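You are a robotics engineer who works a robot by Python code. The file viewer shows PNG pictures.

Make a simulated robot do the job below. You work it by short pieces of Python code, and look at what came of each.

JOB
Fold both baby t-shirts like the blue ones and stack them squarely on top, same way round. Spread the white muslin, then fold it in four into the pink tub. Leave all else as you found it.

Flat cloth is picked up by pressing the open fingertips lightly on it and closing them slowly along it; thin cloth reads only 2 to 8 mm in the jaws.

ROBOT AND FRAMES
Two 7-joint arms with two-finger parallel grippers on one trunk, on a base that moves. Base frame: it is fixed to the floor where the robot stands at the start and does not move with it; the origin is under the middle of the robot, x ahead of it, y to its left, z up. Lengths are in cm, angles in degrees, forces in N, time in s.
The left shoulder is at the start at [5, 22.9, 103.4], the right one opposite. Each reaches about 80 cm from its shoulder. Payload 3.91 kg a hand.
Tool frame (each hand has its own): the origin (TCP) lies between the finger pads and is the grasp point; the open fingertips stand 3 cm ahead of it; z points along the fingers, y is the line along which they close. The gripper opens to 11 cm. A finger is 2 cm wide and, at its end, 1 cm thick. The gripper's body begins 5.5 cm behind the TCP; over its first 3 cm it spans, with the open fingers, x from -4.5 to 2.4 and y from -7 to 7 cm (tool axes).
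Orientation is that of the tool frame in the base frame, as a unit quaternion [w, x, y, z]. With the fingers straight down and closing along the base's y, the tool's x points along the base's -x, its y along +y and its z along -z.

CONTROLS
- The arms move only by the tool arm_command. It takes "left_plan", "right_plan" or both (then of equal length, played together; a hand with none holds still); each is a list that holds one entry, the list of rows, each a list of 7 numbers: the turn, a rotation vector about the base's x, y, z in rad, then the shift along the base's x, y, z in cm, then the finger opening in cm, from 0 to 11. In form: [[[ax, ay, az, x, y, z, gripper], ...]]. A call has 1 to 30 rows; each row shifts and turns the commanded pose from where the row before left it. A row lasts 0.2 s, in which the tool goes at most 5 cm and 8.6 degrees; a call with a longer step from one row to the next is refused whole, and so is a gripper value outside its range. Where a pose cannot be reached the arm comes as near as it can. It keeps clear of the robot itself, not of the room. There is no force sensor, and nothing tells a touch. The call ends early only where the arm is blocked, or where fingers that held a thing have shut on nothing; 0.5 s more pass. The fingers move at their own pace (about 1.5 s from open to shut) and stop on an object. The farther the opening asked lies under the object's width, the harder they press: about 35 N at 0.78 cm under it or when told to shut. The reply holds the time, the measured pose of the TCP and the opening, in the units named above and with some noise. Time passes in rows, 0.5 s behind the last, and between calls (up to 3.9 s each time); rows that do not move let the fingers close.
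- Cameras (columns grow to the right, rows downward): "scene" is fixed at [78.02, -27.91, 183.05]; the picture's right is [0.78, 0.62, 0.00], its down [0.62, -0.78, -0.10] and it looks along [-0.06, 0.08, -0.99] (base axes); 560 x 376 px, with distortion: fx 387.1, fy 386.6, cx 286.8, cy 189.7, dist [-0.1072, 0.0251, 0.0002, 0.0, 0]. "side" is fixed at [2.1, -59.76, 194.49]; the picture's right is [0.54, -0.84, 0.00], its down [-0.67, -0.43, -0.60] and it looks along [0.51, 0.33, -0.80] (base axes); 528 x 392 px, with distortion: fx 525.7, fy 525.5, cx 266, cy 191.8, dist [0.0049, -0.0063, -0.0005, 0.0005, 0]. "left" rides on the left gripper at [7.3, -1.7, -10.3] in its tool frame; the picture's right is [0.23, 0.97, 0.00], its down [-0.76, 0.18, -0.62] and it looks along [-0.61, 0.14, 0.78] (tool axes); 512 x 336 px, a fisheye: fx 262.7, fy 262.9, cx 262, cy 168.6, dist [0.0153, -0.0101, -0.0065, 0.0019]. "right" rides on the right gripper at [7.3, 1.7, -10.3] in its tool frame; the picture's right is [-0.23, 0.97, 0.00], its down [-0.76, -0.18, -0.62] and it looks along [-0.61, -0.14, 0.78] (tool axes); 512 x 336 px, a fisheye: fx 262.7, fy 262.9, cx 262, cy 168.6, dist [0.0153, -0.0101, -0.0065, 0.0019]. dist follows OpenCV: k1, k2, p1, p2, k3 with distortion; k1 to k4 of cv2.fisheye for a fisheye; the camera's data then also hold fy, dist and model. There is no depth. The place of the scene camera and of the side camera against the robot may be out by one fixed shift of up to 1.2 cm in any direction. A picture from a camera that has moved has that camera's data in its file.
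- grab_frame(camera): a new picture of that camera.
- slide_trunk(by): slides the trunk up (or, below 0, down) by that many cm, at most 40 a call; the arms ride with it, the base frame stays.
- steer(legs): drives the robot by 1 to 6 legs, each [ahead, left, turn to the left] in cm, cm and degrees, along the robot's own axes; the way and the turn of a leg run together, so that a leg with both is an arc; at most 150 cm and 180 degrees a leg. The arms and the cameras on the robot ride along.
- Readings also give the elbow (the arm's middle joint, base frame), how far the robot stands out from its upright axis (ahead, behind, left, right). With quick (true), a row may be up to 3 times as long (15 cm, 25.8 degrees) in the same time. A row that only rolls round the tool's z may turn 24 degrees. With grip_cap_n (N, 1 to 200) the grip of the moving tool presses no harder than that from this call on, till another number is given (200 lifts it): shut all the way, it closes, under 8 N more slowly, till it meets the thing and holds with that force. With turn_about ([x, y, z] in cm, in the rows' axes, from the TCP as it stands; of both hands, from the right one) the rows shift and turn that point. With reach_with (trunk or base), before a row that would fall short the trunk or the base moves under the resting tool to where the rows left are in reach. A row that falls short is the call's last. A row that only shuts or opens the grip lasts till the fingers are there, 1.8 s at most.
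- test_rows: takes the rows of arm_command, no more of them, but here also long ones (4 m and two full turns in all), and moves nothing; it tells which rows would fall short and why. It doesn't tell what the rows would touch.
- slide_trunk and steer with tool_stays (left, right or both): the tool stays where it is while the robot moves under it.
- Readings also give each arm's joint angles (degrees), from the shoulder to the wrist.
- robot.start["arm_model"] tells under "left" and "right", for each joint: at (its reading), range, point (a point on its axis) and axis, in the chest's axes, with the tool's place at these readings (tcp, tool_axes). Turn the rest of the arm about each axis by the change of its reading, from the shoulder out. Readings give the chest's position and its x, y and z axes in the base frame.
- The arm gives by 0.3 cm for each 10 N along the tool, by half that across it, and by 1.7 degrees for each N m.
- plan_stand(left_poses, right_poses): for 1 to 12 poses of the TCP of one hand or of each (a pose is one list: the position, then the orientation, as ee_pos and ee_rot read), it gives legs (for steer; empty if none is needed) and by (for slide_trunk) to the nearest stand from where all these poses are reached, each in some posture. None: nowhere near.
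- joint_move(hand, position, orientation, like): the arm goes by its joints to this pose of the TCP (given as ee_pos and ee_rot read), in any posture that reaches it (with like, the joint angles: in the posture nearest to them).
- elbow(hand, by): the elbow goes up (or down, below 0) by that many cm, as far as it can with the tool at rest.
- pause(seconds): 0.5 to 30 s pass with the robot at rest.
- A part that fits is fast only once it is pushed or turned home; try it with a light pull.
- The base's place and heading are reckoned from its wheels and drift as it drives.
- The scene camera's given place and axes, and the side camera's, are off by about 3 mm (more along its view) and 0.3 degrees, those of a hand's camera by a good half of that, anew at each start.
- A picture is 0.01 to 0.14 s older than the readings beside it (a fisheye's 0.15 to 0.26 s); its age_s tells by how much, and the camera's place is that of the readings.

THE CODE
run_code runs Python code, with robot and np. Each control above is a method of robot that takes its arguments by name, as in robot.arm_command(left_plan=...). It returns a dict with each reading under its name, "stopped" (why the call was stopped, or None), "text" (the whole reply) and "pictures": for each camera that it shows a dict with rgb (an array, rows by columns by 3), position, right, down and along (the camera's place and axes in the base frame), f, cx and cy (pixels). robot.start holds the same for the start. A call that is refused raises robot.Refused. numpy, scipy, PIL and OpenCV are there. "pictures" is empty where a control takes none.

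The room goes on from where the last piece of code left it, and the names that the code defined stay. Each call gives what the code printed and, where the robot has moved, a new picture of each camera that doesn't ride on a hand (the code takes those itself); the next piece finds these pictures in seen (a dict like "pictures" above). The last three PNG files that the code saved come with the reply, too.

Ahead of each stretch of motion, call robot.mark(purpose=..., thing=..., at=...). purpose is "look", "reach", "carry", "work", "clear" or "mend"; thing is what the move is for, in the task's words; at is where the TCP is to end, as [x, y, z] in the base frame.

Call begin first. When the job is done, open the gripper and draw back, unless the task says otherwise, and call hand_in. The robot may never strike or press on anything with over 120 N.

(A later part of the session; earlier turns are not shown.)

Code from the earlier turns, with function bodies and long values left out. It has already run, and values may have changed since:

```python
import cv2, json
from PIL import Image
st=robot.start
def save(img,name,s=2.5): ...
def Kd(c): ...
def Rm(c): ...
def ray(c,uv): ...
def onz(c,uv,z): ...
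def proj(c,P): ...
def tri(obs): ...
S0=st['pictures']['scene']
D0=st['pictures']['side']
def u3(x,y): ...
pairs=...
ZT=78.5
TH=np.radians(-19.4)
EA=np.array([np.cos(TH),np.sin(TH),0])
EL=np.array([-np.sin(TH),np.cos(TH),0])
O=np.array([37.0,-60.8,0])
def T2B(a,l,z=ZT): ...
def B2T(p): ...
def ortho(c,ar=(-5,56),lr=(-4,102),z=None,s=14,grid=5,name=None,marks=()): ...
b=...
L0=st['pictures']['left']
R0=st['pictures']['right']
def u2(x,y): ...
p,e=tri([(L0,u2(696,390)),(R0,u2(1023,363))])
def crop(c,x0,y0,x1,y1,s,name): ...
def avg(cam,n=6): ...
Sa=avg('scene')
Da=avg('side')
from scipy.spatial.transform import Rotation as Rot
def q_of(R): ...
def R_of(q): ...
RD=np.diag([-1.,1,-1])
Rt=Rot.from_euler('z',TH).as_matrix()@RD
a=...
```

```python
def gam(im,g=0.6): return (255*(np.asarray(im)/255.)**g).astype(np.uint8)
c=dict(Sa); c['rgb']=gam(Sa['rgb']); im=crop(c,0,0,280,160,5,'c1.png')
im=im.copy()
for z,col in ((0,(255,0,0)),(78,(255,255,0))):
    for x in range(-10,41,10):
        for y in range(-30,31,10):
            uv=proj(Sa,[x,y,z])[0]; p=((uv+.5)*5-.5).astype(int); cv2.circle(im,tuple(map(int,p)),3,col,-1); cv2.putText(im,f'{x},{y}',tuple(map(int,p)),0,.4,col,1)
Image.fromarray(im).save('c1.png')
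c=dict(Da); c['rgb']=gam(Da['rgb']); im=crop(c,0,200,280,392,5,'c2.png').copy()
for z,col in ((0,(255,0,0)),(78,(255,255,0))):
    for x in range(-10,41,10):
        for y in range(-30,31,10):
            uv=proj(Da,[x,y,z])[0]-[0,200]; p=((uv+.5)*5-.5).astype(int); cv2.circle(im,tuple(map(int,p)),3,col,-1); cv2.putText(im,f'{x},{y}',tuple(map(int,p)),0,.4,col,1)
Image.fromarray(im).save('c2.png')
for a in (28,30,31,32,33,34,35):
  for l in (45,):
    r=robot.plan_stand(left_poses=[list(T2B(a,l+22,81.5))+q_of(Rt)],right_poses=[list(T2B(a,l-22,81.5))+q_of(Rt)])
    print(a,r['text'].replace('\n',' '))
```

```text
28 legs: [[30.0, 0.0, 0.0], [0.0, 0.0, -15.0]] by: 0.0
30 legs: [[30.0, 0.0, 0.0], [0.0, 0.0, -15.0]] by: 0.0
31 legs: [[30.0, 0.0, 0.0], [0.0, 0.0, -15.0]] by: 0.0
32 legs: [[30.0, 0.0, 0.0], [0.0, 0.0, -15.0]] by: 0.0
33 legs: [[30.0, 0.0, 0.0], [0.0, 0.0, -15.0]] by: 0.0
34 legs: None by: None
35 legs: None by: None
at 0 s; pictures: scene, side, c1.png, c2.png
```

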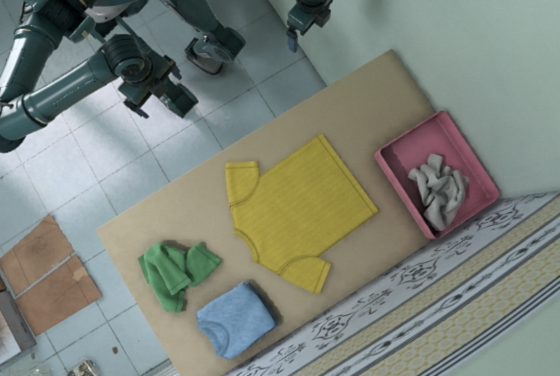

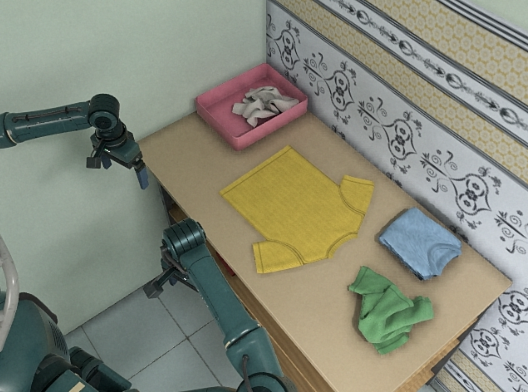

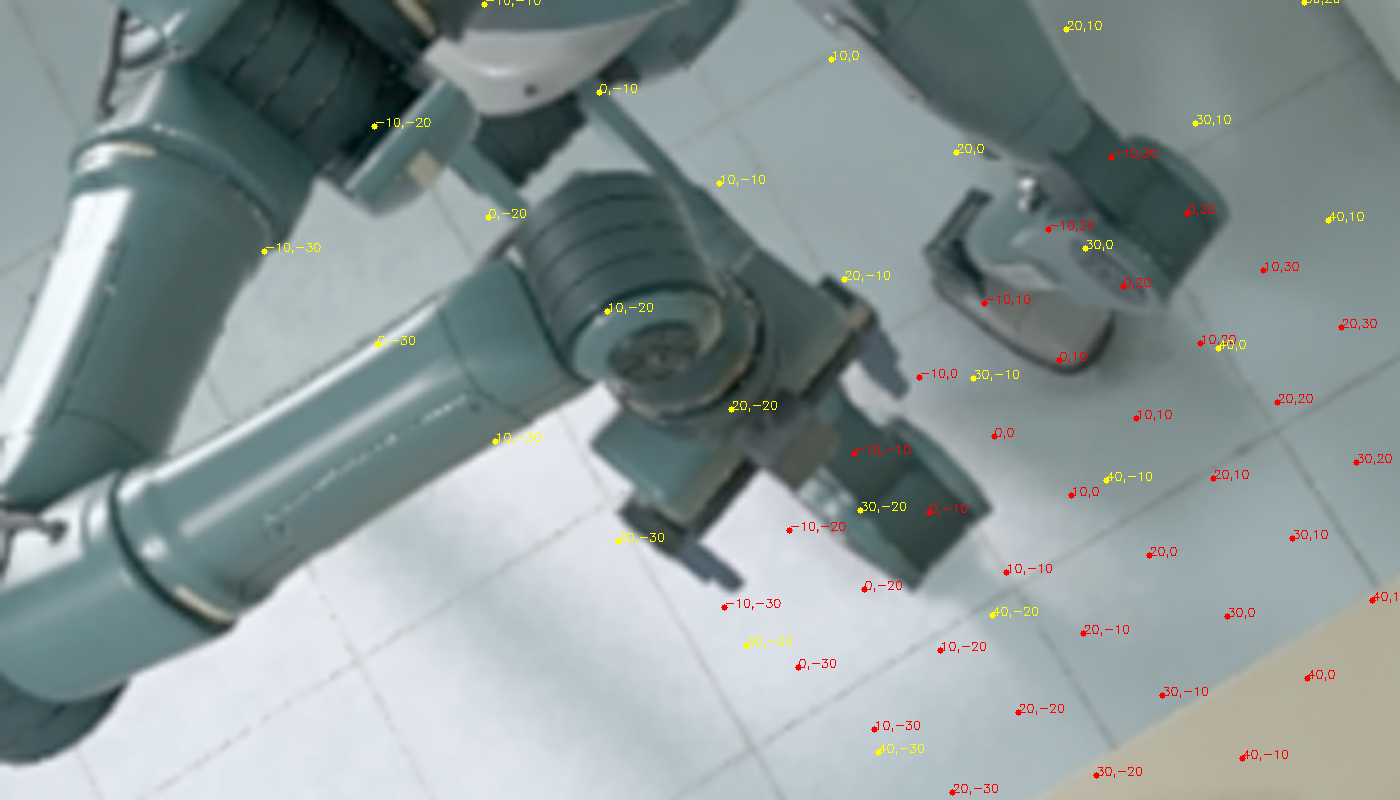

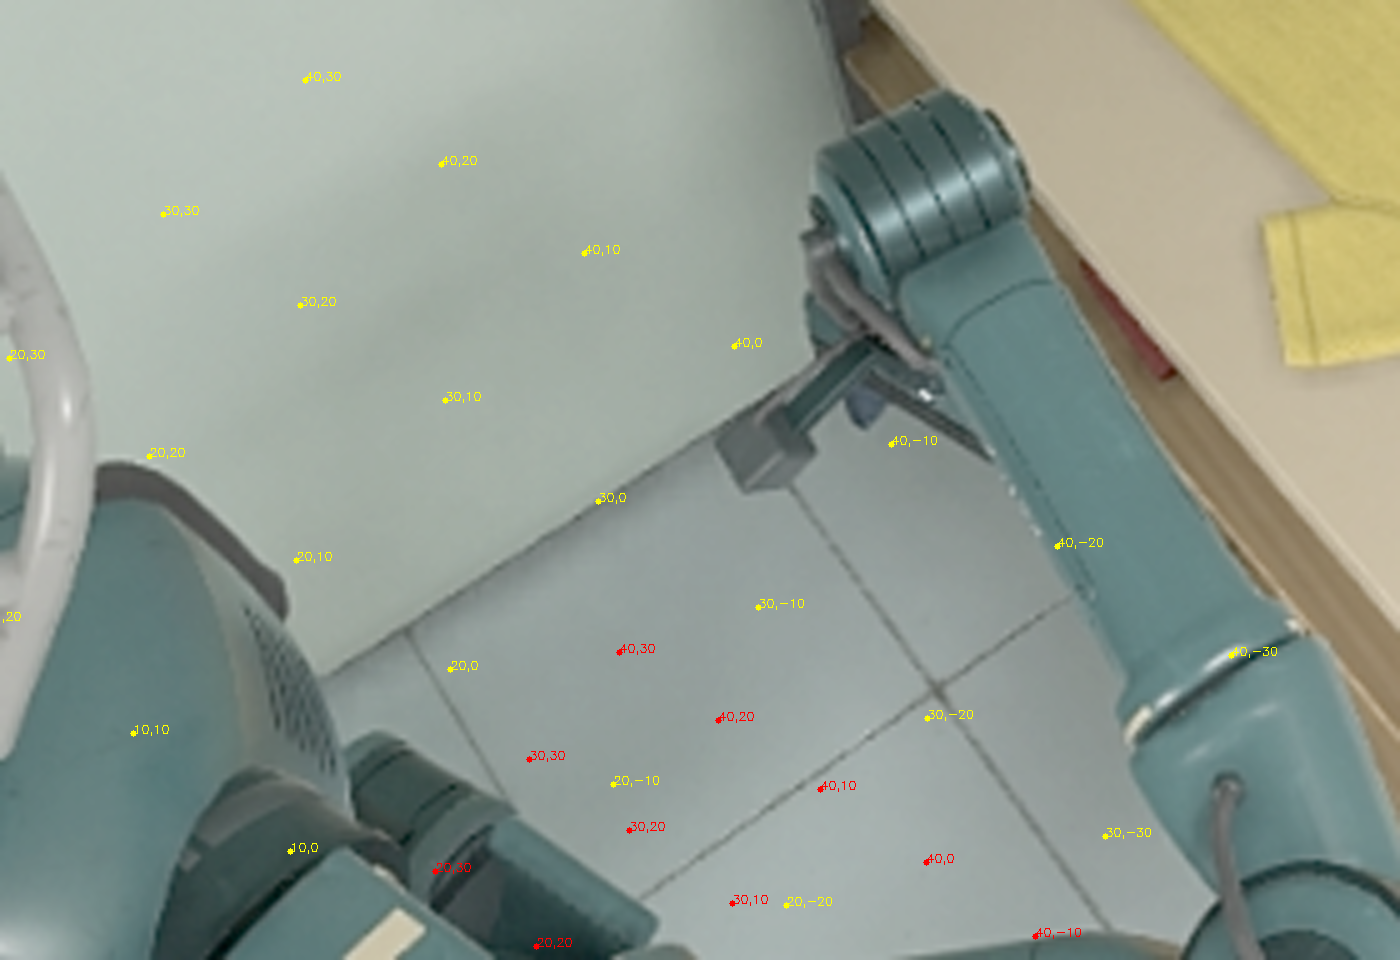

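```python
def u5(x,y,ox=0,oy=0): return ((x+.5)/5-.5+ox,(y+.5)/5-.5+oy)
print('knee',tri([(Sa,u5(1228,213)),(Da,u5(385,732,0,200))]))
print('knee r',tri([(Sa,u5(992,508)),(Da,u5(655,918,0,200))]))
for a,b in (((920,305),(598,290)),((866,245),(587,220)),((796,177),(570,148)),((668,229),(345,113))):
    p,e=tri([(R0,u2(*a)),(L0,u2(*b))]); print(B2T(p).round(1),e)
AM=st['arm_model']
def fk(hand,q):
    m=AM[hand]; R=np.eye(3); t=np.zeros(3); pts=[]; axs=[]
    for i in range(7):
        p=R@np.array(m['point'][i])+t; ax=R@np.array(m['axis'][i]); ax/=np.linalg.norm(ax); pts.append(p); axs.append(ax)
        Ri=Rot.from_rotvec(ax*np.radians(q[i]-m['at'][i])).as_matrix()
        R=Ri@R; t=Ri@(t-p)+p
    return R@np.array(m['tcp'])+t, R@np.array(m['tool_axes']).T, np.array(pts), np.array(axs)
for h in ('left','right'):
    q=list(AM[h]['at']); 
    for e in (2,10,20,30,40):
        q[3]=e; p,R,pts,_=fk(h,q); print(h,e,np.linalg.norm(pts[5]-pts[1]).round(1),np.linalg.norm(p-pts[5]).round(1))
```

```text
knee (array([20.53141705, 18.6351955 , 42.4777382 ]), [0.11, 0.11])
knee r (array([21.77049091, -8.05363923, 48.13862615]), [4.01, 4.01])
[ 6.2 95.5 57.9] [0.06, 0.06]
[ 5.8 95.6 40.8] [0.3, 0.3]
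[ 4.7 94.  14.5] [0.57, 0.57]
[ 9.4 60.1 40.7] [0.09, 0.09]
left 2 61.1 19.0
left 10 61.1 19.0
left 20 60.8 19.0
left 30 60.0 19.0
left 40 58.7 19.0
right 2 61.1 19.0
right 10 61.1 19.0
right 20 60.8 19.0
right 30 60.0 19.0
right 40 58.7 19.0
at 0 s; pictures: none, as the robot has not moved
```

```python
from scipy.optimize import least_squares
RZT=Rot.from_euler('z',TH).as_matrix()
def ori(psi=0,fwd=0,lat=0):
    "tool orientation in table axes: psi 0 = camera toward robot; fwd: fingers point ahead; lat: fingers point left"
    v=np.array([np.tan(np.radians(fwd)),np.tan(np.radians(lat)),-1.]); v/=np.linalg.norm(v)
    ax=np.cross([0,0,-1.],v); s=np.linalg.norm(ax)
    Rt=np.eye(3) if s<1e-9 else Rot.from_rotvec(ax/s*np.arctan2(s,-v[2])).as_matrix()
    return Rt@Rot.from_euler('z',psi,degrees=True).as_matrix()@RD
def ik(hand,p,R,q0,w=0.002):
    m=AM[hand]; lo,hi=np.array(m['range']).T
    def f(q):
        pp,RR,_,_=fk(hand,q); return np.r_[pp-p,20*Rot.from_matrix(RR@R.T).as_rotvec(),w*(q-q0)]
    r=least_squares(f,np.clip(q0,lo+1.01,hi-1.01),bounds=(lo+1,hi-1),max_nfev=60); return r.x,np.linalg.norm(r.fun[:6])
def chk(hand,tip,R,stand,q0=None):
    p=np.array(tip,float)-3*R[:,2]-np.array(stand)
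    q0=np.array(AM[hand]['at']) if q0 is None else q0
    q,e=ik(hand,p,R,q0); el=fk(hand,q)[2][3]+np.array(stand)
    return q,e,el
for dz in (0,8,15):
    stand=(-21,44,103.4+dz); print('dz',dz)
    qr=np.array(AM['right']['at']); qr[6]=30
    for nm,h,tip,o in (('near hem','left',(11.5,65,78.5),(-90,0,0)),('near hem end','left',(21,65,80),(-90,-30,0)),('far hem','left',(36,66,78.5),(-90,0,0)),('far hem in','left',(36,66,78.5),(-90,-15,0)),
        ('near sl','right',(6,42,78.5),(-180,20,0)),('near sl end','right',(30,43,80),(-180,-10,0)),('far sl','right',(44,44,78.5),(-180,20,0)),('far sl','right',(44,44,78.5),(-170,25,5))):
        q,e,el=chk(h,tip,ori(*o),stand,qr if h=='right' else None); print('  ',nm,q.round(0),round(e,2),el.round(0))
ortho(Sa,ar=(28,53),lr=(6,34),z=81.2,s=30,name='o1.png'); ortho(Da,ar=(28,53),lr=(6,34),z=81.2,s=30,name='o2.png')
```

```text
dz 0
   near hem [  97.   60. -104.  134.   87.  -82.  -17.] 0.0 [  1.  93. 105.]
   near hem end [  86.   39.  -92.   83.  109. -106.  -43.] 0.0 [  9.  85. 102.]
   far hem [ 92.  33. -99.  71.  94. -83. -53.] 0.0 [ 11.  82. 104.]
   far hem in [ 89.  21. -96.  45. 100. -98. -66.] 0.0 [ 14.  76. 103.]
   near sl [  88.   11.  -99.  138. -114.   97.  126.] 0.0 [ 15.  17. 102.]
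   near sl end [  96.    6. -104.   62.  -70.   87.   54.] 0.0 [ 15.  20. 106.]
   far sl [  93.   -1. -108.   48.  -91.   66.   52.] 0.0 [ 15.  24. 105.]
   far sl [  93.    5. -107.   58.  -98.   59.   49.] 0.0 [ 15.  20. 105.]
dz 8
   near hem [  91.   57. -116.  130.   74.  -71.  -14.] 0.0 [  3.  92. 111.]
   near hem end [ 80.  36. -97.  79. 105. -98. -47.] 0.0 [ 10.  84. 107.]
   far hem [  85.   31. -102.   67.   92.  -75.  -54.] 0.0 [ 11.  81. 108.]
   far hem in [ 81.  18. -98.  39.  99. -91. -70.] 0.0 [ 14.  75. 107.]
   near sl [  71.   14. -106.  133. -134.   99.  121.] 0.0 [ 13.  16. 101.]
   near sl end [  87.    4. -107.   58.  -75.   81.   52.] 0.0 [ 15.  21. 109.]
   far sl [  85.   -4. -111.   41.  -94.   59.   51.] 0.0 [ 15.  25. 108.]
   far sl [  85.    2. -110.   52. -102.   52.   50.] 0.0 [ 15.  22. 108.]
dz 15
   near hem [  86.   51. -124.  122.   65.  -61.  -11.] 0.0 [  5.  90. 116.]
   near hem end [  74.   33. -100.   72.  102.  -91.  -52.] 0.0 [ 10.  82. 111.]
   far hem [  78.   27. -104.   59.   90.  -68.  -57.] 0.0 [ 12.  79. 112.]
   far hem in [ 74.  10. -99.  22.  98. -85. -78.] 0.01 [ 14.  70. 109.]
   near sl [  61.   16. -110.  125. -147.   94.  116.] 0.0 [ 10.  15. 103.]
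   near sl end [  80.    1. -108.   50.  -78.   76.   48.] 0.0 [ 14.  23. 112.]
   far sl [  75.  -11. -114.   25.  -92.   53.   44.] 0.01 [ 13.  29. 110.]
   far sl [  77.   -3. -113.   41. -101.   46.   46.] 0.0 [ 14.  24. 111.]
at 0 s; pictures: o1.png, o2.png
```

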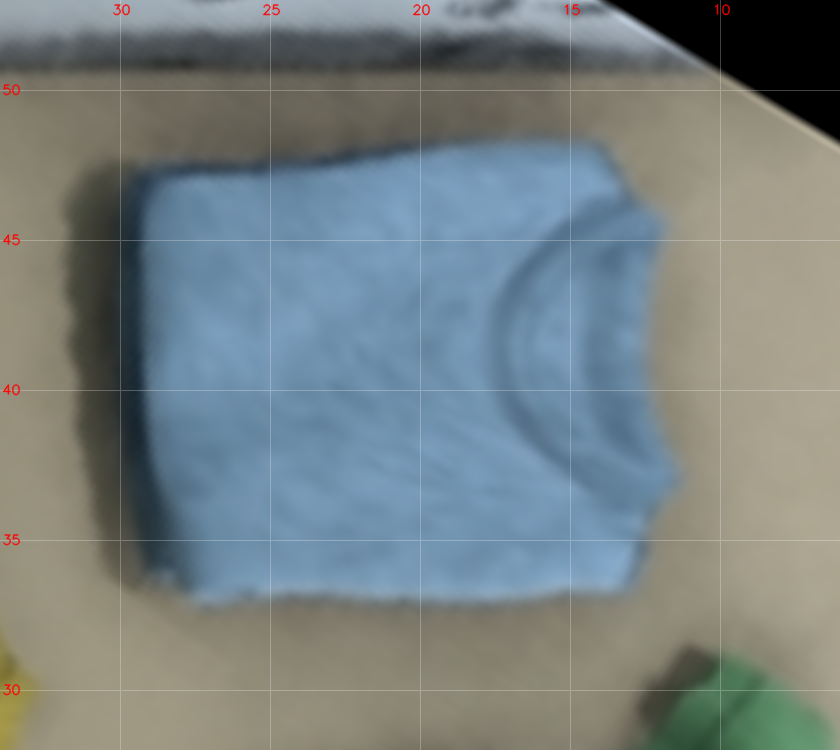

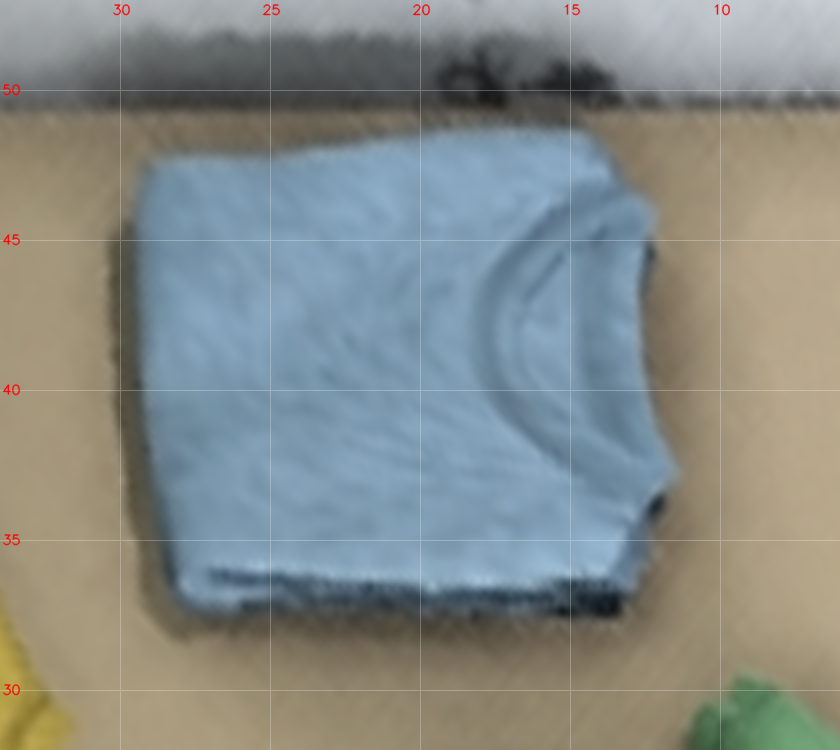

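```python
print('wall',B2T(onz(S0,[u3(980,260),u3(800,0)],0)).round(1),B2T(onz(D0,[u3(200,1005),u3(430,862)],0)).round(1))
LAST=dict(st)
def rec(r,show=True):
    global LAST
    LAST=r
    if show:
        print('t',r['clock'],'stop',r['stopped'],'base',r['robot x, y, heading'],'out',r['stands out'],'chest z',r['chest position'][2])
        for h in ('left','right'):
            R=R_of(r[h+'_ee_rot']); tip=B2T(np.array(r[h+'_ee_pos'])+3*R[:,2])
            print(' ',h,'tip',tip.round(2),'gap',r[h+'_finger_gap'],'q',r[h+'_joint angles'],'elbow',B2T(r[h+'_elbow']).round(0))
    return r
def drive_leg(a,l,head=-19.4):
    x,y,h=LAST['robot x, y, heading']; d=T2B(a,l,0)[:2]-[x,y]; th=np.radians(head-h)
    c,s=np.cos(np.radians(h)+th/2),np.sin(np.radians(h)+th/2)
    v=np.array([c*d[0]+s*d[1],-s*d[0]+c*d[1]])/np.sinc(th/2/np.pi)
    return [float(v[0]),float(v[1]),float(head-h)]
robot.mark(purpose='reach',thing='yellow t-shirt',at=[float(v) for v in T2B(11.5,65,81.5)])
rec(robot.slide_trunk(by=8))
leg=drive_leg(-21.5,42.5); print(leg)
r=rec(robot.steer(legs=[leg])); print(r['text'])
print(B2T(list(r['robot x, y, heading'][:2])+[0]))
```

```text
wall [[-21.5  98.6   0. ]
 [-77.4  98.3   0. ]] [[-45.5  98.5   0. ]
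 [-12.1  98.1   0. ]]
t 1.5 stop None base [0.25, -0.14, 0.0] out [58.0, 30.0, 42.0, 54.0] chest z 111.52
  left tip [ -9.83  75.61 101.22] gap 11.0 q [106.0, 27.5, -93.7, 77.2, 103.5, -96.7, 50.5] elbow [-36.  89. 119.]
  right tip [-14.28  36.55 103.02] gap 11.0 q [119.0, 56.5, -96.2, 120.9, -66.9, 97.5, -114.9] elbow [-19.   7. 120.]
[32.56869719494532, -8.12462364503687, -19.4]
t 8.0 stop stopped in leg 1: the robot was blocked (the scanner: something stands in the base's way); the commanded pose is now the measured one base [28.51, -11.49, -17.0] out [58.0, 30.0, 42.0, 54.0] chest z 111.53
  left tip [ 27.66  59.55 101.28] gap 11.0 q [106.1, 27.4, -93.7, 77.1, 103.5, -96.8, 50.5] elbow [  6.  80. 119.]
  right tip [ 12.05  23.48 103.1 ] gap 11.0 q [119.1, 56.5, -96.1, 120.8, -66.8, 97.5, -114.9] elbow [ -1.  -3. 120.]
clock: 8.0
left_ee_pos: [82.89, -13.81, 104.28]
left_ee_rot: [-0.003, 0.143, 0.99, -0.002]
left_finger_gap: 11.0
left_joint angles: [106.1, 27.4, -93.7, 77.1, 103.5, -96.8, 50.5]
left_elbow: [69.61, 12.81, 119.32]
right_ee_pos: [56.18, -42.65, 106.1]
right_ee_rot: [-0.002, 0.147, 0.989, -0.001]
right_finger_gap: 11.0
right_joint angles: [119.1, 56.5, -96.1, 120.8, -66.8, 97.5, -114.9]
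right_elbow: [35.1, -63.48, 120.49]
trunk travel left (down, up): [-33.5, 16.8]
robot x, y, heading: [28.51, -11.49, -17.0]
stands out: [58.0, 30.0, 42.0, 54.0]
chest position: [28.33, -11.62, 111.53]
chest axes: [[0.9568, -0.2907, 0.0], [0.2907, 0.9568, 0.0], [0.0, 0.0, 1.0]]
stopped in leg 1: the robot was blocked (the scanner: something stands in the base's way); the commanded pose is now the measured one
[-24.38682578  43.69026125   0.        ]
at 8 s; pictures: scene, side
```

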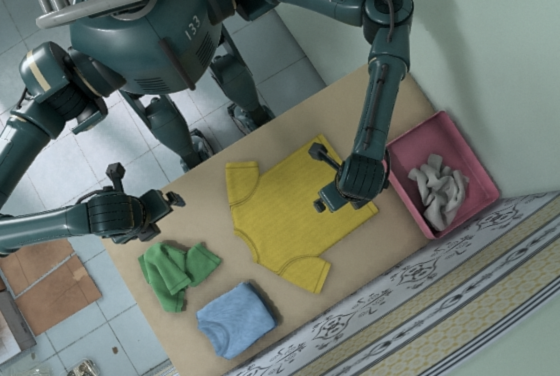

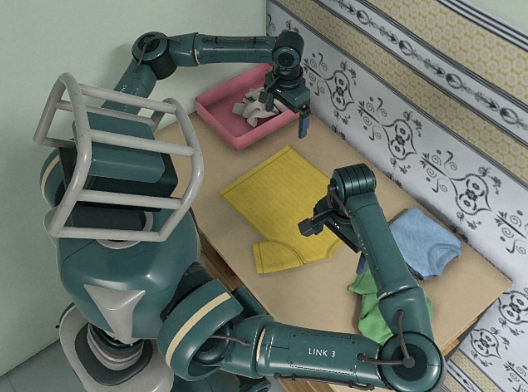

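```python
L1=avg('left',3); R1=avg('right',3); S1=avg('scene',3); D1=avg('side',3)
ortho(L1,ar=(-5,50),lr=(15,95),name='o1.png'); ortho(R1,ar=(-5,50),lr=(-5,75),name='o2.png')
save(np.vstack([L1['rgb'],R1['rgb']]),'h.png',2)
```

```text
at 8 s; pictures: o1.png, o2.png, h.png
```

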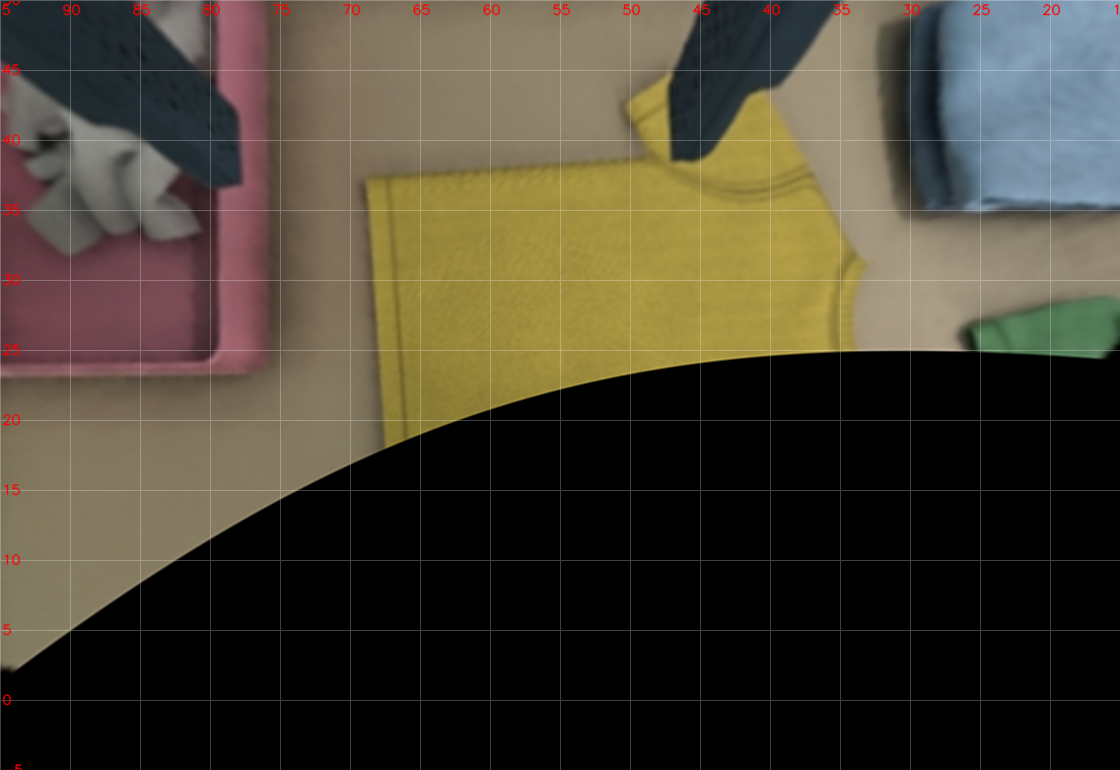

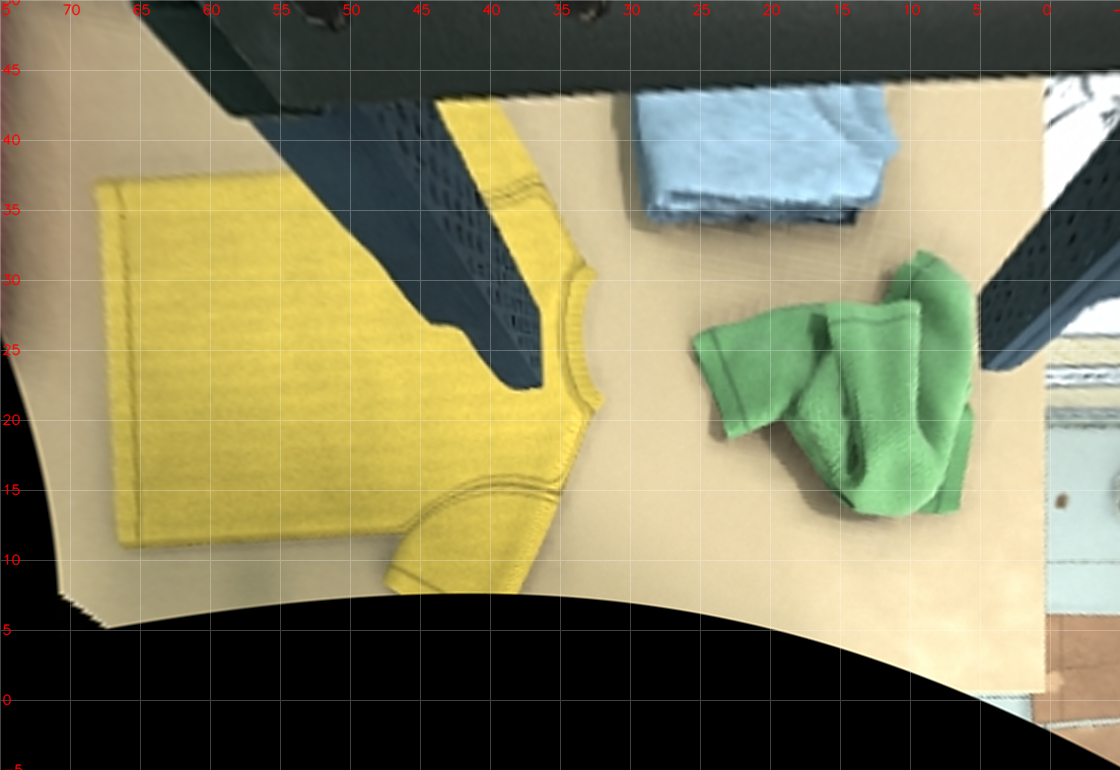

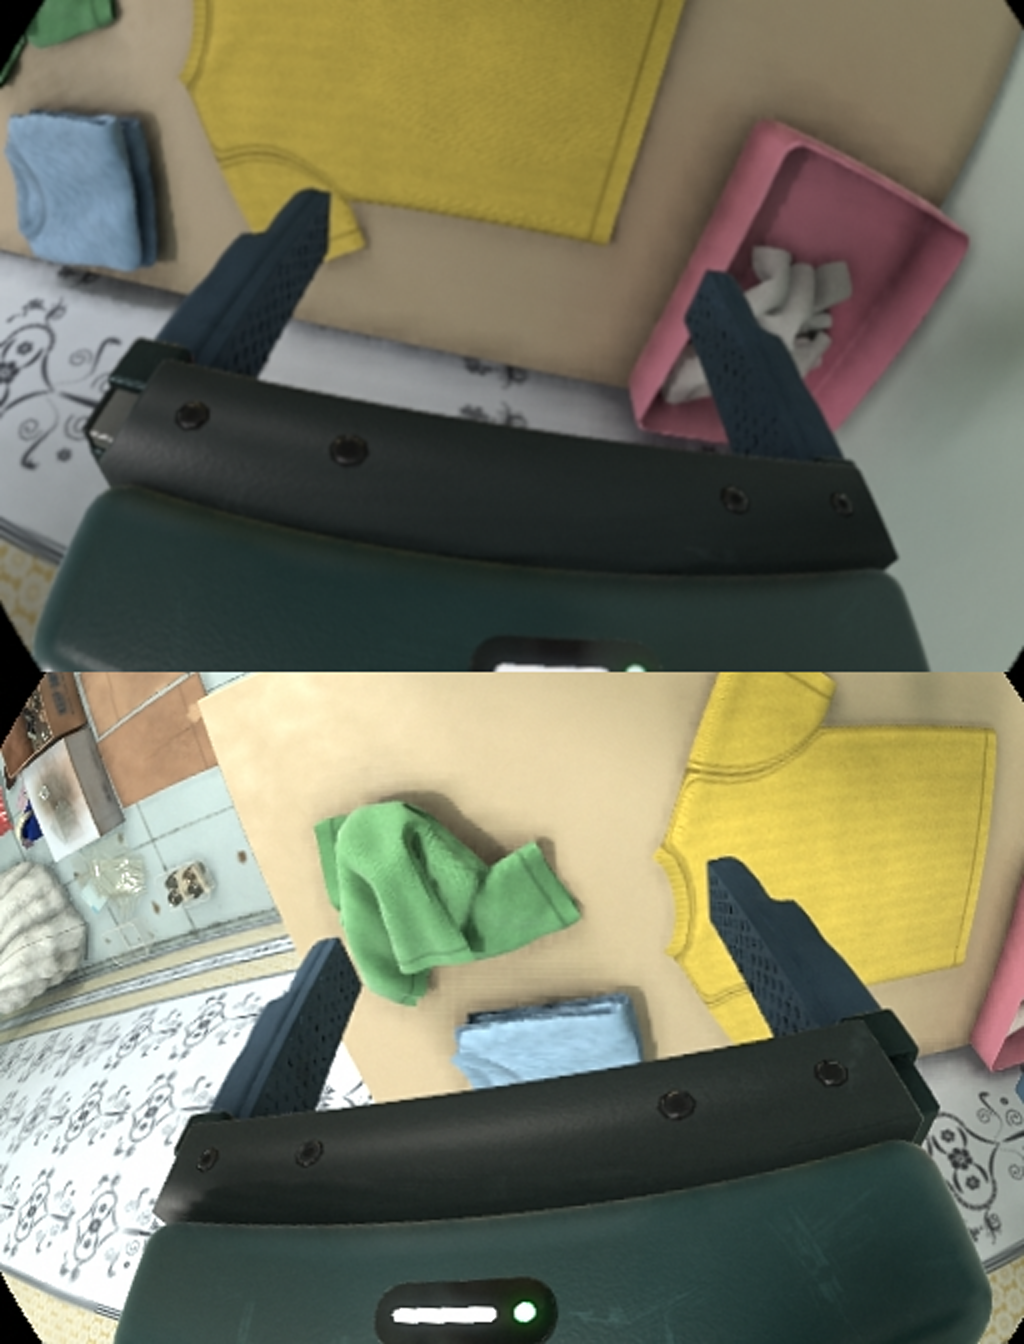

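```python
from scipy.spatial.transform import Slerp, RotationSpline
from scipy.interpolate import PchipInterpolator
CMD={}
def sync(hs=('left','right'),r=None):
    r=r or LAST
    for h in hs:
        R=R_of(r[h+'_ee_rot']); g=CMD[h]['g'] if h in CMD else r[h+'_finger_gap']
        CMD[h]={'tip':B2T(np.array(r[h+'_ee_pos'])+3*R[:,2]),'R':RZT.T@R,'g':g}
sync()
def meas(h,r=None):
    r=r or LAST; R=R_of(r[h+'_ee_rot']); return B2T(np.array(r[h+'_ee_pos'])+3*R[:,2]),RZT.T@R
def chest():
    c=B2T(LAST['chest position']); X=np.array(LAST['chest axes'][0]); yaw=np.arctan2(X[1],X[0])-TH
    return c,Rot.from_euler('z',yaw).as_matrix()
def K(t,tip=None,o=None,g=None): return dict(t=t,tip=None if tip is None else np.array(tip,float),R=None if o is None else (o if isinstance(o,np.ndarray) else ori(*o)),g=g)
def sample(h,keys,n,start=None):
    c=start or CMD[h]; ts=[0];P=[c['tip']];Rs=[c['R']];G=[c['g']]
    for k in keys:
        ts.append(k['t']); P.append(P[-1] if k['tip'] is None else k['tip']); Rs.append(Rs[-1] if k['R'] is None else k['R']); G.append(G[-1] if k['g'] is None else k['g'])
    tt=np.minimum(np.arange(1,n+1),ts[-1])
    Pi=PchipInterpolator(ts,np.array(P))(tt) if len(ts)>2 else np.array([P[0]+(P[1]-P[0])*(lambda u:.5*u+.5*(3*u*u-2*u**3))(t/ts[1]) for t in tt])
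    Ri=Slerp(ts,Rot.from_matrix(np.array(Rs)))(tt).as_matrix(); Gi=np.interp(tt,ts,G)
    return [dict(tip=p,R=R,g=float(g)) for p,R,g in zip(Pi,Ri,Gi)]
def rows_of(h,seq):
    c=CMD[h]; rows=[]
    for s in seq:
        dp=RZT@((s['tip']-3*s['R'][:,2])-(c['tip']-3*c['R'][:,2])); rv=RZT@Rot.from_matrix(s['R']@c['R'].T).as_rotvec()
        rows.append([float(v) for v in (*rv,*dp,min(11,max(0,s['g'])))]); c=s
    return rows
def plan(left=None,right=None):
    n=int(max(k[-1]['t'] for k in (left,right) if k)); return {h:sample(h,k,n) for h,k in (('left',left),('right',right)) if k}
def simq(h,seq,q=None,ch=None):
    c,Rc=ch or chest(); q=np.array(LAST[h+'_joint angles']) if q is None else q; out=[]
    for s in seq:
        q,e=ik(h,Rc.T@(s['tip']-3*s['R'][:,2]-c),Rc.T@s['R'],q); out.append((q,e,fk(h,q)[2]@Rc.T+c))
    return out
def test(left=None,right=None,pl=None,sim=True):
    pl=pl or plan(left,right); a={}
    for h,seq in pl.items():
        rows=np.array(rows_of(h,seq)); print(h,'rows',len(rows),'max step',np.linalg.norm(rows[:,3:6],axis=1).max().round(2),'max turn',np.degrees(np.linalg.norm(rows[:,:3],axis=1).max()).round(1))
        a[h+'_plan']=[rows.tolist()[:30]]
        if sim:
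            o=simq(h,seq); print('  ik err',round(max(x[1] for x in o),2),'end q',o[-1][0].round(0),'elbow l range',round(min(x[2][3][1] for x in o)),round(max(x[2][3][1] for x in o)),'end elbow',o[-1][2][3].round(0))
    try: print(robot.test_rows(**a)['text'])
    except robot.Refused as e: print('refused',e)
def go(left=None,right=None,pl=None,show=True,**kw):
    pl=pl or plan(left,right); n=len(next(iter(pl.values())))
    for i in range(0,n,30):
        a={h+'_plan':[rows_of(h,seq[i:i+30])] for h,seq in pl.items()}
        r=robot.arm_command(**a,**kw)
        for h,seq in pl.items(): CMD[h]=dict(seq[i:i+30][-1])
        rec(r,show and (i+30>=n or bool(r['stopped'])))
        if r['stopped']:
            print('STOPPED:',r['stopped']); sync(pl.keys()); return r
    if show:
        for h in pl: print('  ',h,'meas-cmd',(meas(h)[0]-CMD[h]['tip']).round(2),'ang',np.degrees(Rot.from_matrix(meas(h)[1]@CMD[h]['R'].T).magnitude()).round(1))
    return r
def mark(p,thing,tip): robot.mark(purpose=p,thing=thing,at=[round(float(v),1) for v in T2B(tip[0],tip[1],tip[2]+3)])
test(left=[K(16,(11.8,64.5,82),(3,30,0),3.5)],right=[K(16,(6.5,42,82),(-87,0,0),3.5)])
c,Rc=chest()
for o in ((3,30,0),(3,15,0)):
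  R=ori(*o); p=Rc.T@(np.array((11.8,64.5,79.))-3*R[:,2]-c)
  for q0 in ([106,27,-94,77,104,-97,50],[60,50,-80,120,70,-70,50],[20,45,-55,120,40,-70,50],[0,30,-30,120,20,-70,30],[120,50,-130,120,60,-60,50]):
    q,e=ik('left',p,Rc.T@R,np.array(q0,float)); print(o,q.round(0),round(e,2),(fk('left',q)[2][3]@Rc.T+c).round(0))
```

```text
left rows 16 max step 2.06 max turn 1.9
  ik err 0.0 end q [  85.   59. -113.  142.   36.  -74.   95.] elbow l range 81 93 end elbow [ -4.  93. 109.]
right rows 16 max step 2.23 max turn 5.6
  ik err 0.0 end q [  98.   18. -112.  121.  -94.   69.   12.] elbow l range -3 14 end elbow [ 12.  14. 115.]
every row is in reach
(3, 30, 0) [  73.   59. -107.  139.   29.  -74.   93.] 0.0 [ -5.  93. 106.]
(3, 30, 0) [ 50.  60. -81. 139.  28. -80.  82.] 0.0 [ -8.  93. 101.]
(3, 30, 0) [ 21.  53. -50. 139.  23. -88.  65.] 0.0 [-13.  91.  93.]
(3, 30, 0) [  0.  32. -25. 139.  13. -96.  41.] 0.0 [-19.  83.  85.]
(3, 30, 0) [  91.   54. -127.  139.   30.  -69.  103.] 0.0 [ -2.  92. 111.]
(3, 15, 0) [  81.   56. -106.  131.   55.  -73.   82.] 0.0 [ -3.  92. 108.]
(3, 15, 0) [ 59.  57. -81. 131.  52. -83.  75.] 0.0 [ -6.  92. 102.]
(3, 15, 0) [ 31.  49. -50. 131.  44. -97.  62.] 0.0 [-9. 90. 94.]
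(3, 15, 0) [  13.   32.  -27.  131.   30. -111.   44.] 0.0 [-13.  82.  86.]
(3, 15, 0) [ 101.   50. -129.  131.   58.  -61.   91.] 0.0 [ -0.  90. 114.]
at 8 s; pictures: scene, side
```

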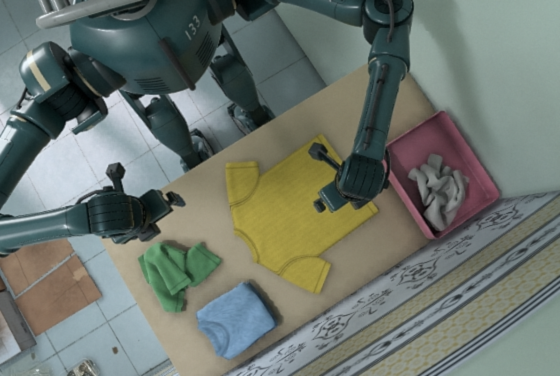

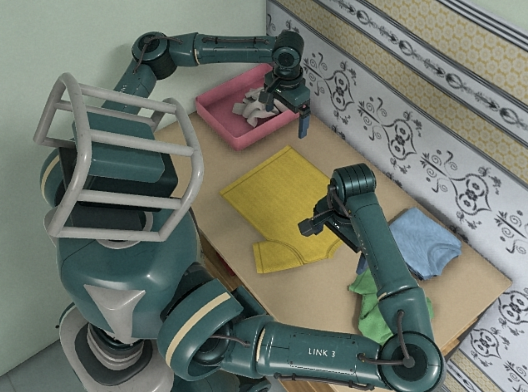

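```python
r=rec(robot.steer(legs=[[-0.4,-5.0,0]])); sync(); print(B2T(list(r['robot x, y, heading'][:2])+[0]))
mark('reach','yellow t-shirt (near hem corner and sleeve)',(11.8,64.2,78.5))
Lk=[K(13,(13,64.0,84),(3,20,0),4)]; Rk=[K(13,(6.8,42,84),(-87,0,0),4)]
test(Lk,Rk)
go(Lk,Rk)
L2=avg('left',2); R2=avg('right',2)
save(np.vstack([L2['rgb'],R2['rgb']]),'h.png',2)
a=ortho(L2,ar=(0,25),lr=(52,77),z=78.4,s=28,grid=1*5); b=ortho(R2,ar=(-3,22),lr=(30,55),z=78.4,s=28); Image.fromarray(np.hstack([a,b])).save('o1.png')
```

```text
t 9.4 stop None base [26.78, -16.53, -17.0] out [58.0, 30.0, 42.0, 54.0] chest z 111.53
  left tip [ 27.47  54.47 101.3 ] gap 11.0 q [106.1, 27.4, -93.7, 77.1, 103.5, -96.8, 50.5] elbow [  6.  75. 119.]
  right tip [ 11.82  18.4  103.09] gap 11.0 q [119.1, 56.5, -96.1, 120.8, -66.8, 97.5, -114.9] elbow [ -1.  -8. 120.]
[-24.34450887  38.3617803    0.        ]
left rows 13 max step 2.41 max turn 1.6
  ik err 0.0 end q [  91.   67. -108.  135.   59.  -71.   74.] elbow l range 76 90 end elbow [ -8.  90. 111.]
right rows 13 max step 2.95 max turn 6.9
  ik err 0.0 end q [ 102.    8. -111.  113.  -86.   68.   11.] elbow l range -8 15 end elbow [ 12.  15. 117.]
every row is in reach
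t 12.6 stop None base [26.77, -16.56, -17.0] out [41.0, 30.0, 57.0, 32.0] chest z 111.48
  left tip [12.98 63.96 83.96] gap 4.05 q [90.9, 67.2, -107.1, 134.7, 59.3, -71.1, 74.1] elbow [ -8.  90. 111.]
  right tip [ 6.79 42.02 84.01] gap 3.96 q [102.6, 7.8, -111.4, 113.2, -86.0, 67.3, 11.6] elbow [ 12.  15. 118.]
   left meas-cmd [-0.02 -0.04 -0.04] ang 0.4
   right meas-cmd [-0.01  0.02  0.01] ang 0.3
at 13 s; pictures: scene, side, h.png, o1.png
```

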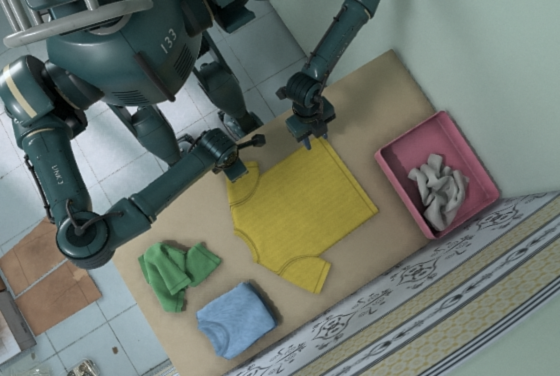

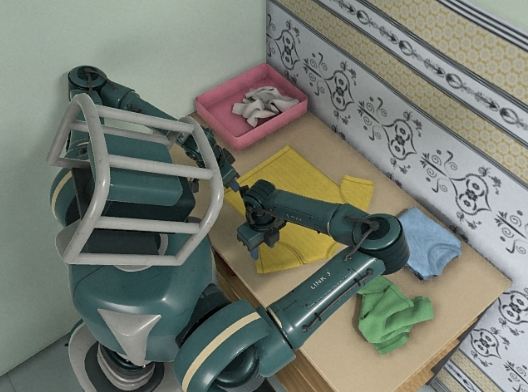

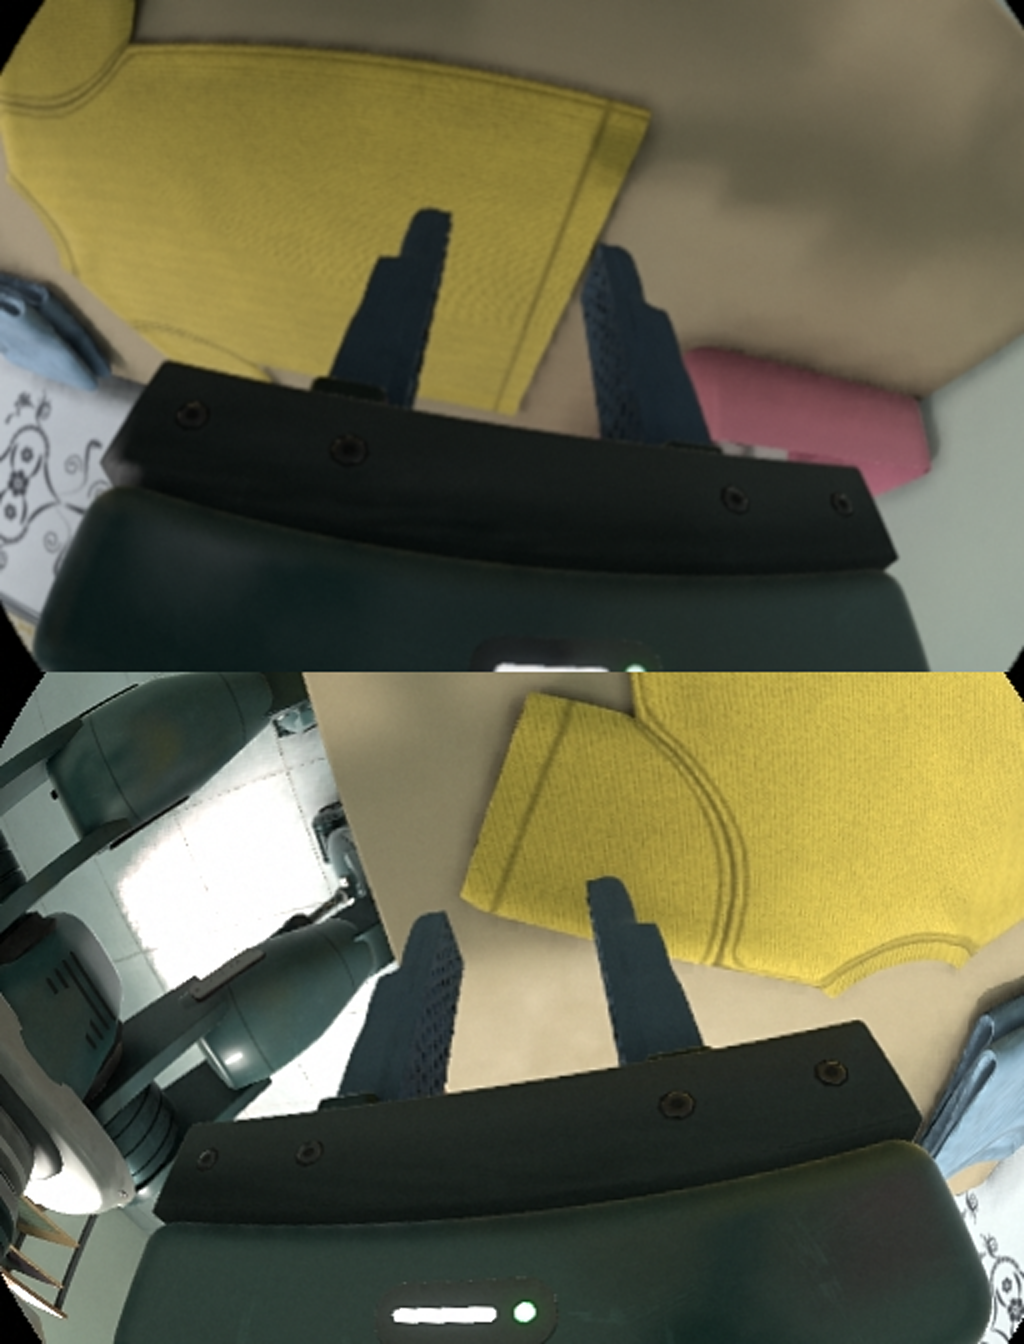

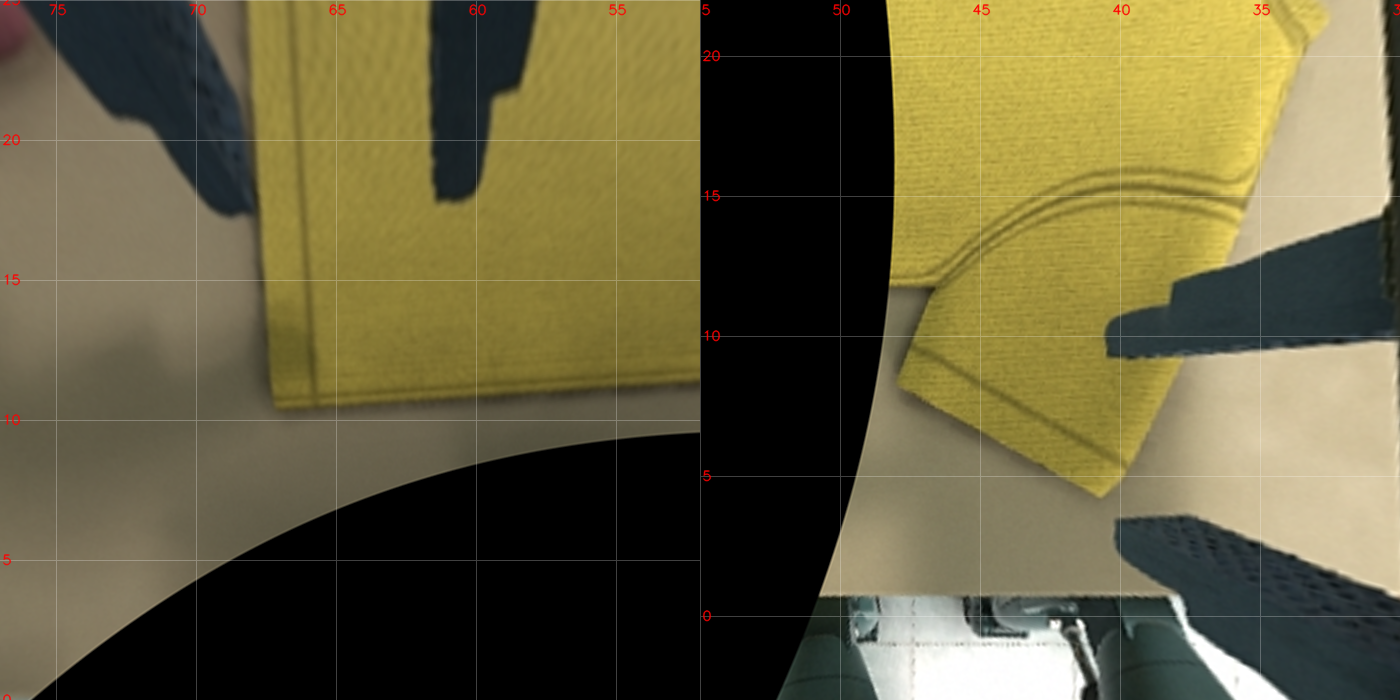

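```python
from scipy import ndimage as ndi
def ymask(rgb):
    f=rgb.astype(float)+1; return (np.minimum(f[...,0],f[...,1])-f[...,2])/f.max(-1)
def outline(c,z,thr=0.42):
    m=cv2.resize(ymask(c['rgb']),None,fx=4,fy=4,interpolation=cv2.INTER_CUBIC)>thr
    cs,_=cv2.findContours(m.astype(np.uint8),cv2.RETR_EXTERNAL,cv2.CHAIN_APPROX_NONE); cc=max(cs,key=len)[:,0,:]
    return (cc+.5)/4-.5
YO=B2T(onz(Sa,outline(Sa,78.5),78.6))[:,:2]
from scipy.spatial import cKDTree
def fit_hand(c,ref,z0=78.4):
    uv=outline(c,z0)[::6]; tree=cKDTree(ref); P=B2T(onz(c,uv,z0))[:,:2]; cp=B2T(c['position'])
    keep=(tree.query(P)[0]<1.3)&(np.linalg.norm(P-cp[:2],axis=1)<30); uv=uv[keep]
    def f(x):
        P=B2T(onz(c,uv,x[2]))[:,:2]-cp[:2]; cs,sn=np.cos(x[3]),np.sin(x[3]); P=P@np.array([[cs,sn],[-sn,cs]])+cp[:2]-x[:2]; return tree.query(P)[0]
    r=least_squares(f,[.3,.3,z0,0],loss='soft_l1',f_scale=.15,diff_step=None,x_scale=[1,1,1,.02]); return r.x.round(3),np.median(r.fun).round(3),len(uv)
for n,c in (('L1',L1),('R1',R1),('L2',L2),('R2',R2)): print(n,fit_hand(c,YO))
print('L tri',[ (B2T(p).round(2),e) for p,e in [tri([(L2,u2(650,110)),(R1,u2(994,730-672))])]])
print('R tri',[ (B2T(p).round(2),e) for p,e in [tri([(R2,u2(832,997-672)),(R1,u2(656,854-672))]),tri([(R2,u2(530,693-672)),(R1,u2(835,685-672))])]])
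```

```text
L1 (array([ 6.7600e-01,  4.0900e-01,  7.8344e+01, -8.0000e-03]), np.float64(0.044), 302)
R1 (array([3.9800e-01, 2.1000e-02, 7.8308e+01, 8.0000e-03]), np.float64(0.053), 163)
L2 (array([ 2.7900e-01,  6.6600e-01,  7.8174e+01, -3.0000e-03]), np.float64(0.047), 308)
R2 (array([ 4.7000e-01,  2.6200e-01,  7.8072e+01, -4.0000e-03]), np.float64(0.079), 315)
L tri [(array([11.09, 67.55, 77.23]), [0.07, 0.07])]
R tri [(array([21.49, 32.22, 78.  ]), [0.05, 0.05]), (array([ 8.43, 47.89, 78.  ]), [0.13, 0.13])]
at 13 s; pictures: none, as the robot has not moved
```

```python
def hands(name='h.png',s=1.6,hs=('left','right')):
    P={h:robot.grab_frame(camera=h)['pictures'][h] for h in hs}
    save(np.hstack([P[h]['rgb'] for h in hs]),name,s); return P
go([K(5,(12.1,64.5,79.3),None,3.2),K(8,(12.1,64.5,78.4))],[K(5,(7.5,41.9,79.0),None,3.5),K(8,(7.5,41.9,78.0))])
P=hands()
```

```text
t 14.7 stop None base [26.77, -16.56, -17.0] out [41.0, 30.0, 57.0, 31.0] chest z 111.7
  left tip [12.07 64.48 78.41] gap 3.35 q [83.8, 66.3, -112.5, 132.2, 48.0, -65.0, 77.8] elbow [ -8.  90. 109.]
  right tip [ 7.48 41.92 78.15] gap 3.38 q [95.8, 6.0, -117.3, 108.8, -93.2, 62.9, 11.6] elbow [ 12.  16. 114.]
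   left meas-cmd [-0.03 -0.02  0.01] ang 0.4
   right meas-cmd [-0.02  0.02  0.15] ang 0.2
at 15 s; pictures: scene, side, h.png
```

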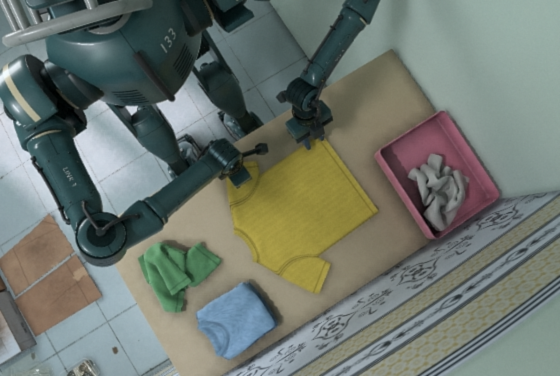

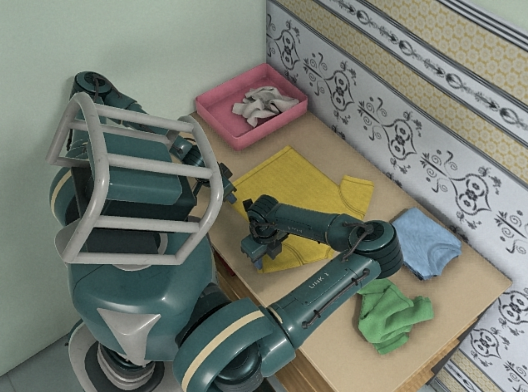

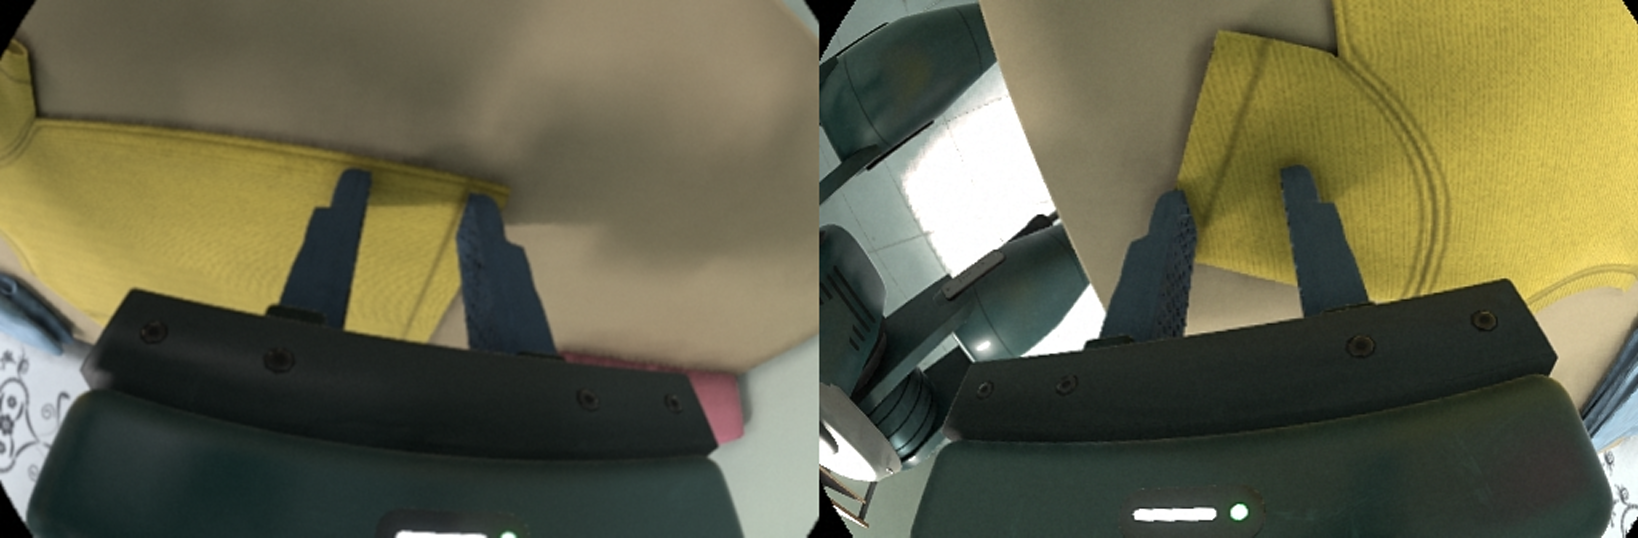

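```python
go([K(2,(12.1,64.5,78.1))],[K(2,(7.5,41.9,77.85))])
```

```text
t 15.9 stop None base [26.77, -16.56, -17.0] out [41.0, 30.0, 57.0, 31.0] chest z 111.69
  left tip [12.15 64.43 78.21] gap 3.23 q [83.3, 66.2, -112.5, 131.9, 47.2, -64.6, 78.1] elbow [ -8.  90. 109.]
  right tip [ 7.48 41.94 78.13] gap 3.37 q [95.8, 5.9, -117.3, 108.7, -93.2, 62.9, 11.5] elbow [ 12.  16. 114.]
   left meas-cmd [ 0.05 -0.07  0.11] ang 0.5
   right meas-cmd [-0.02  0.04  0.28] ang 0.2
at 16 s; pictures: scene, side
```

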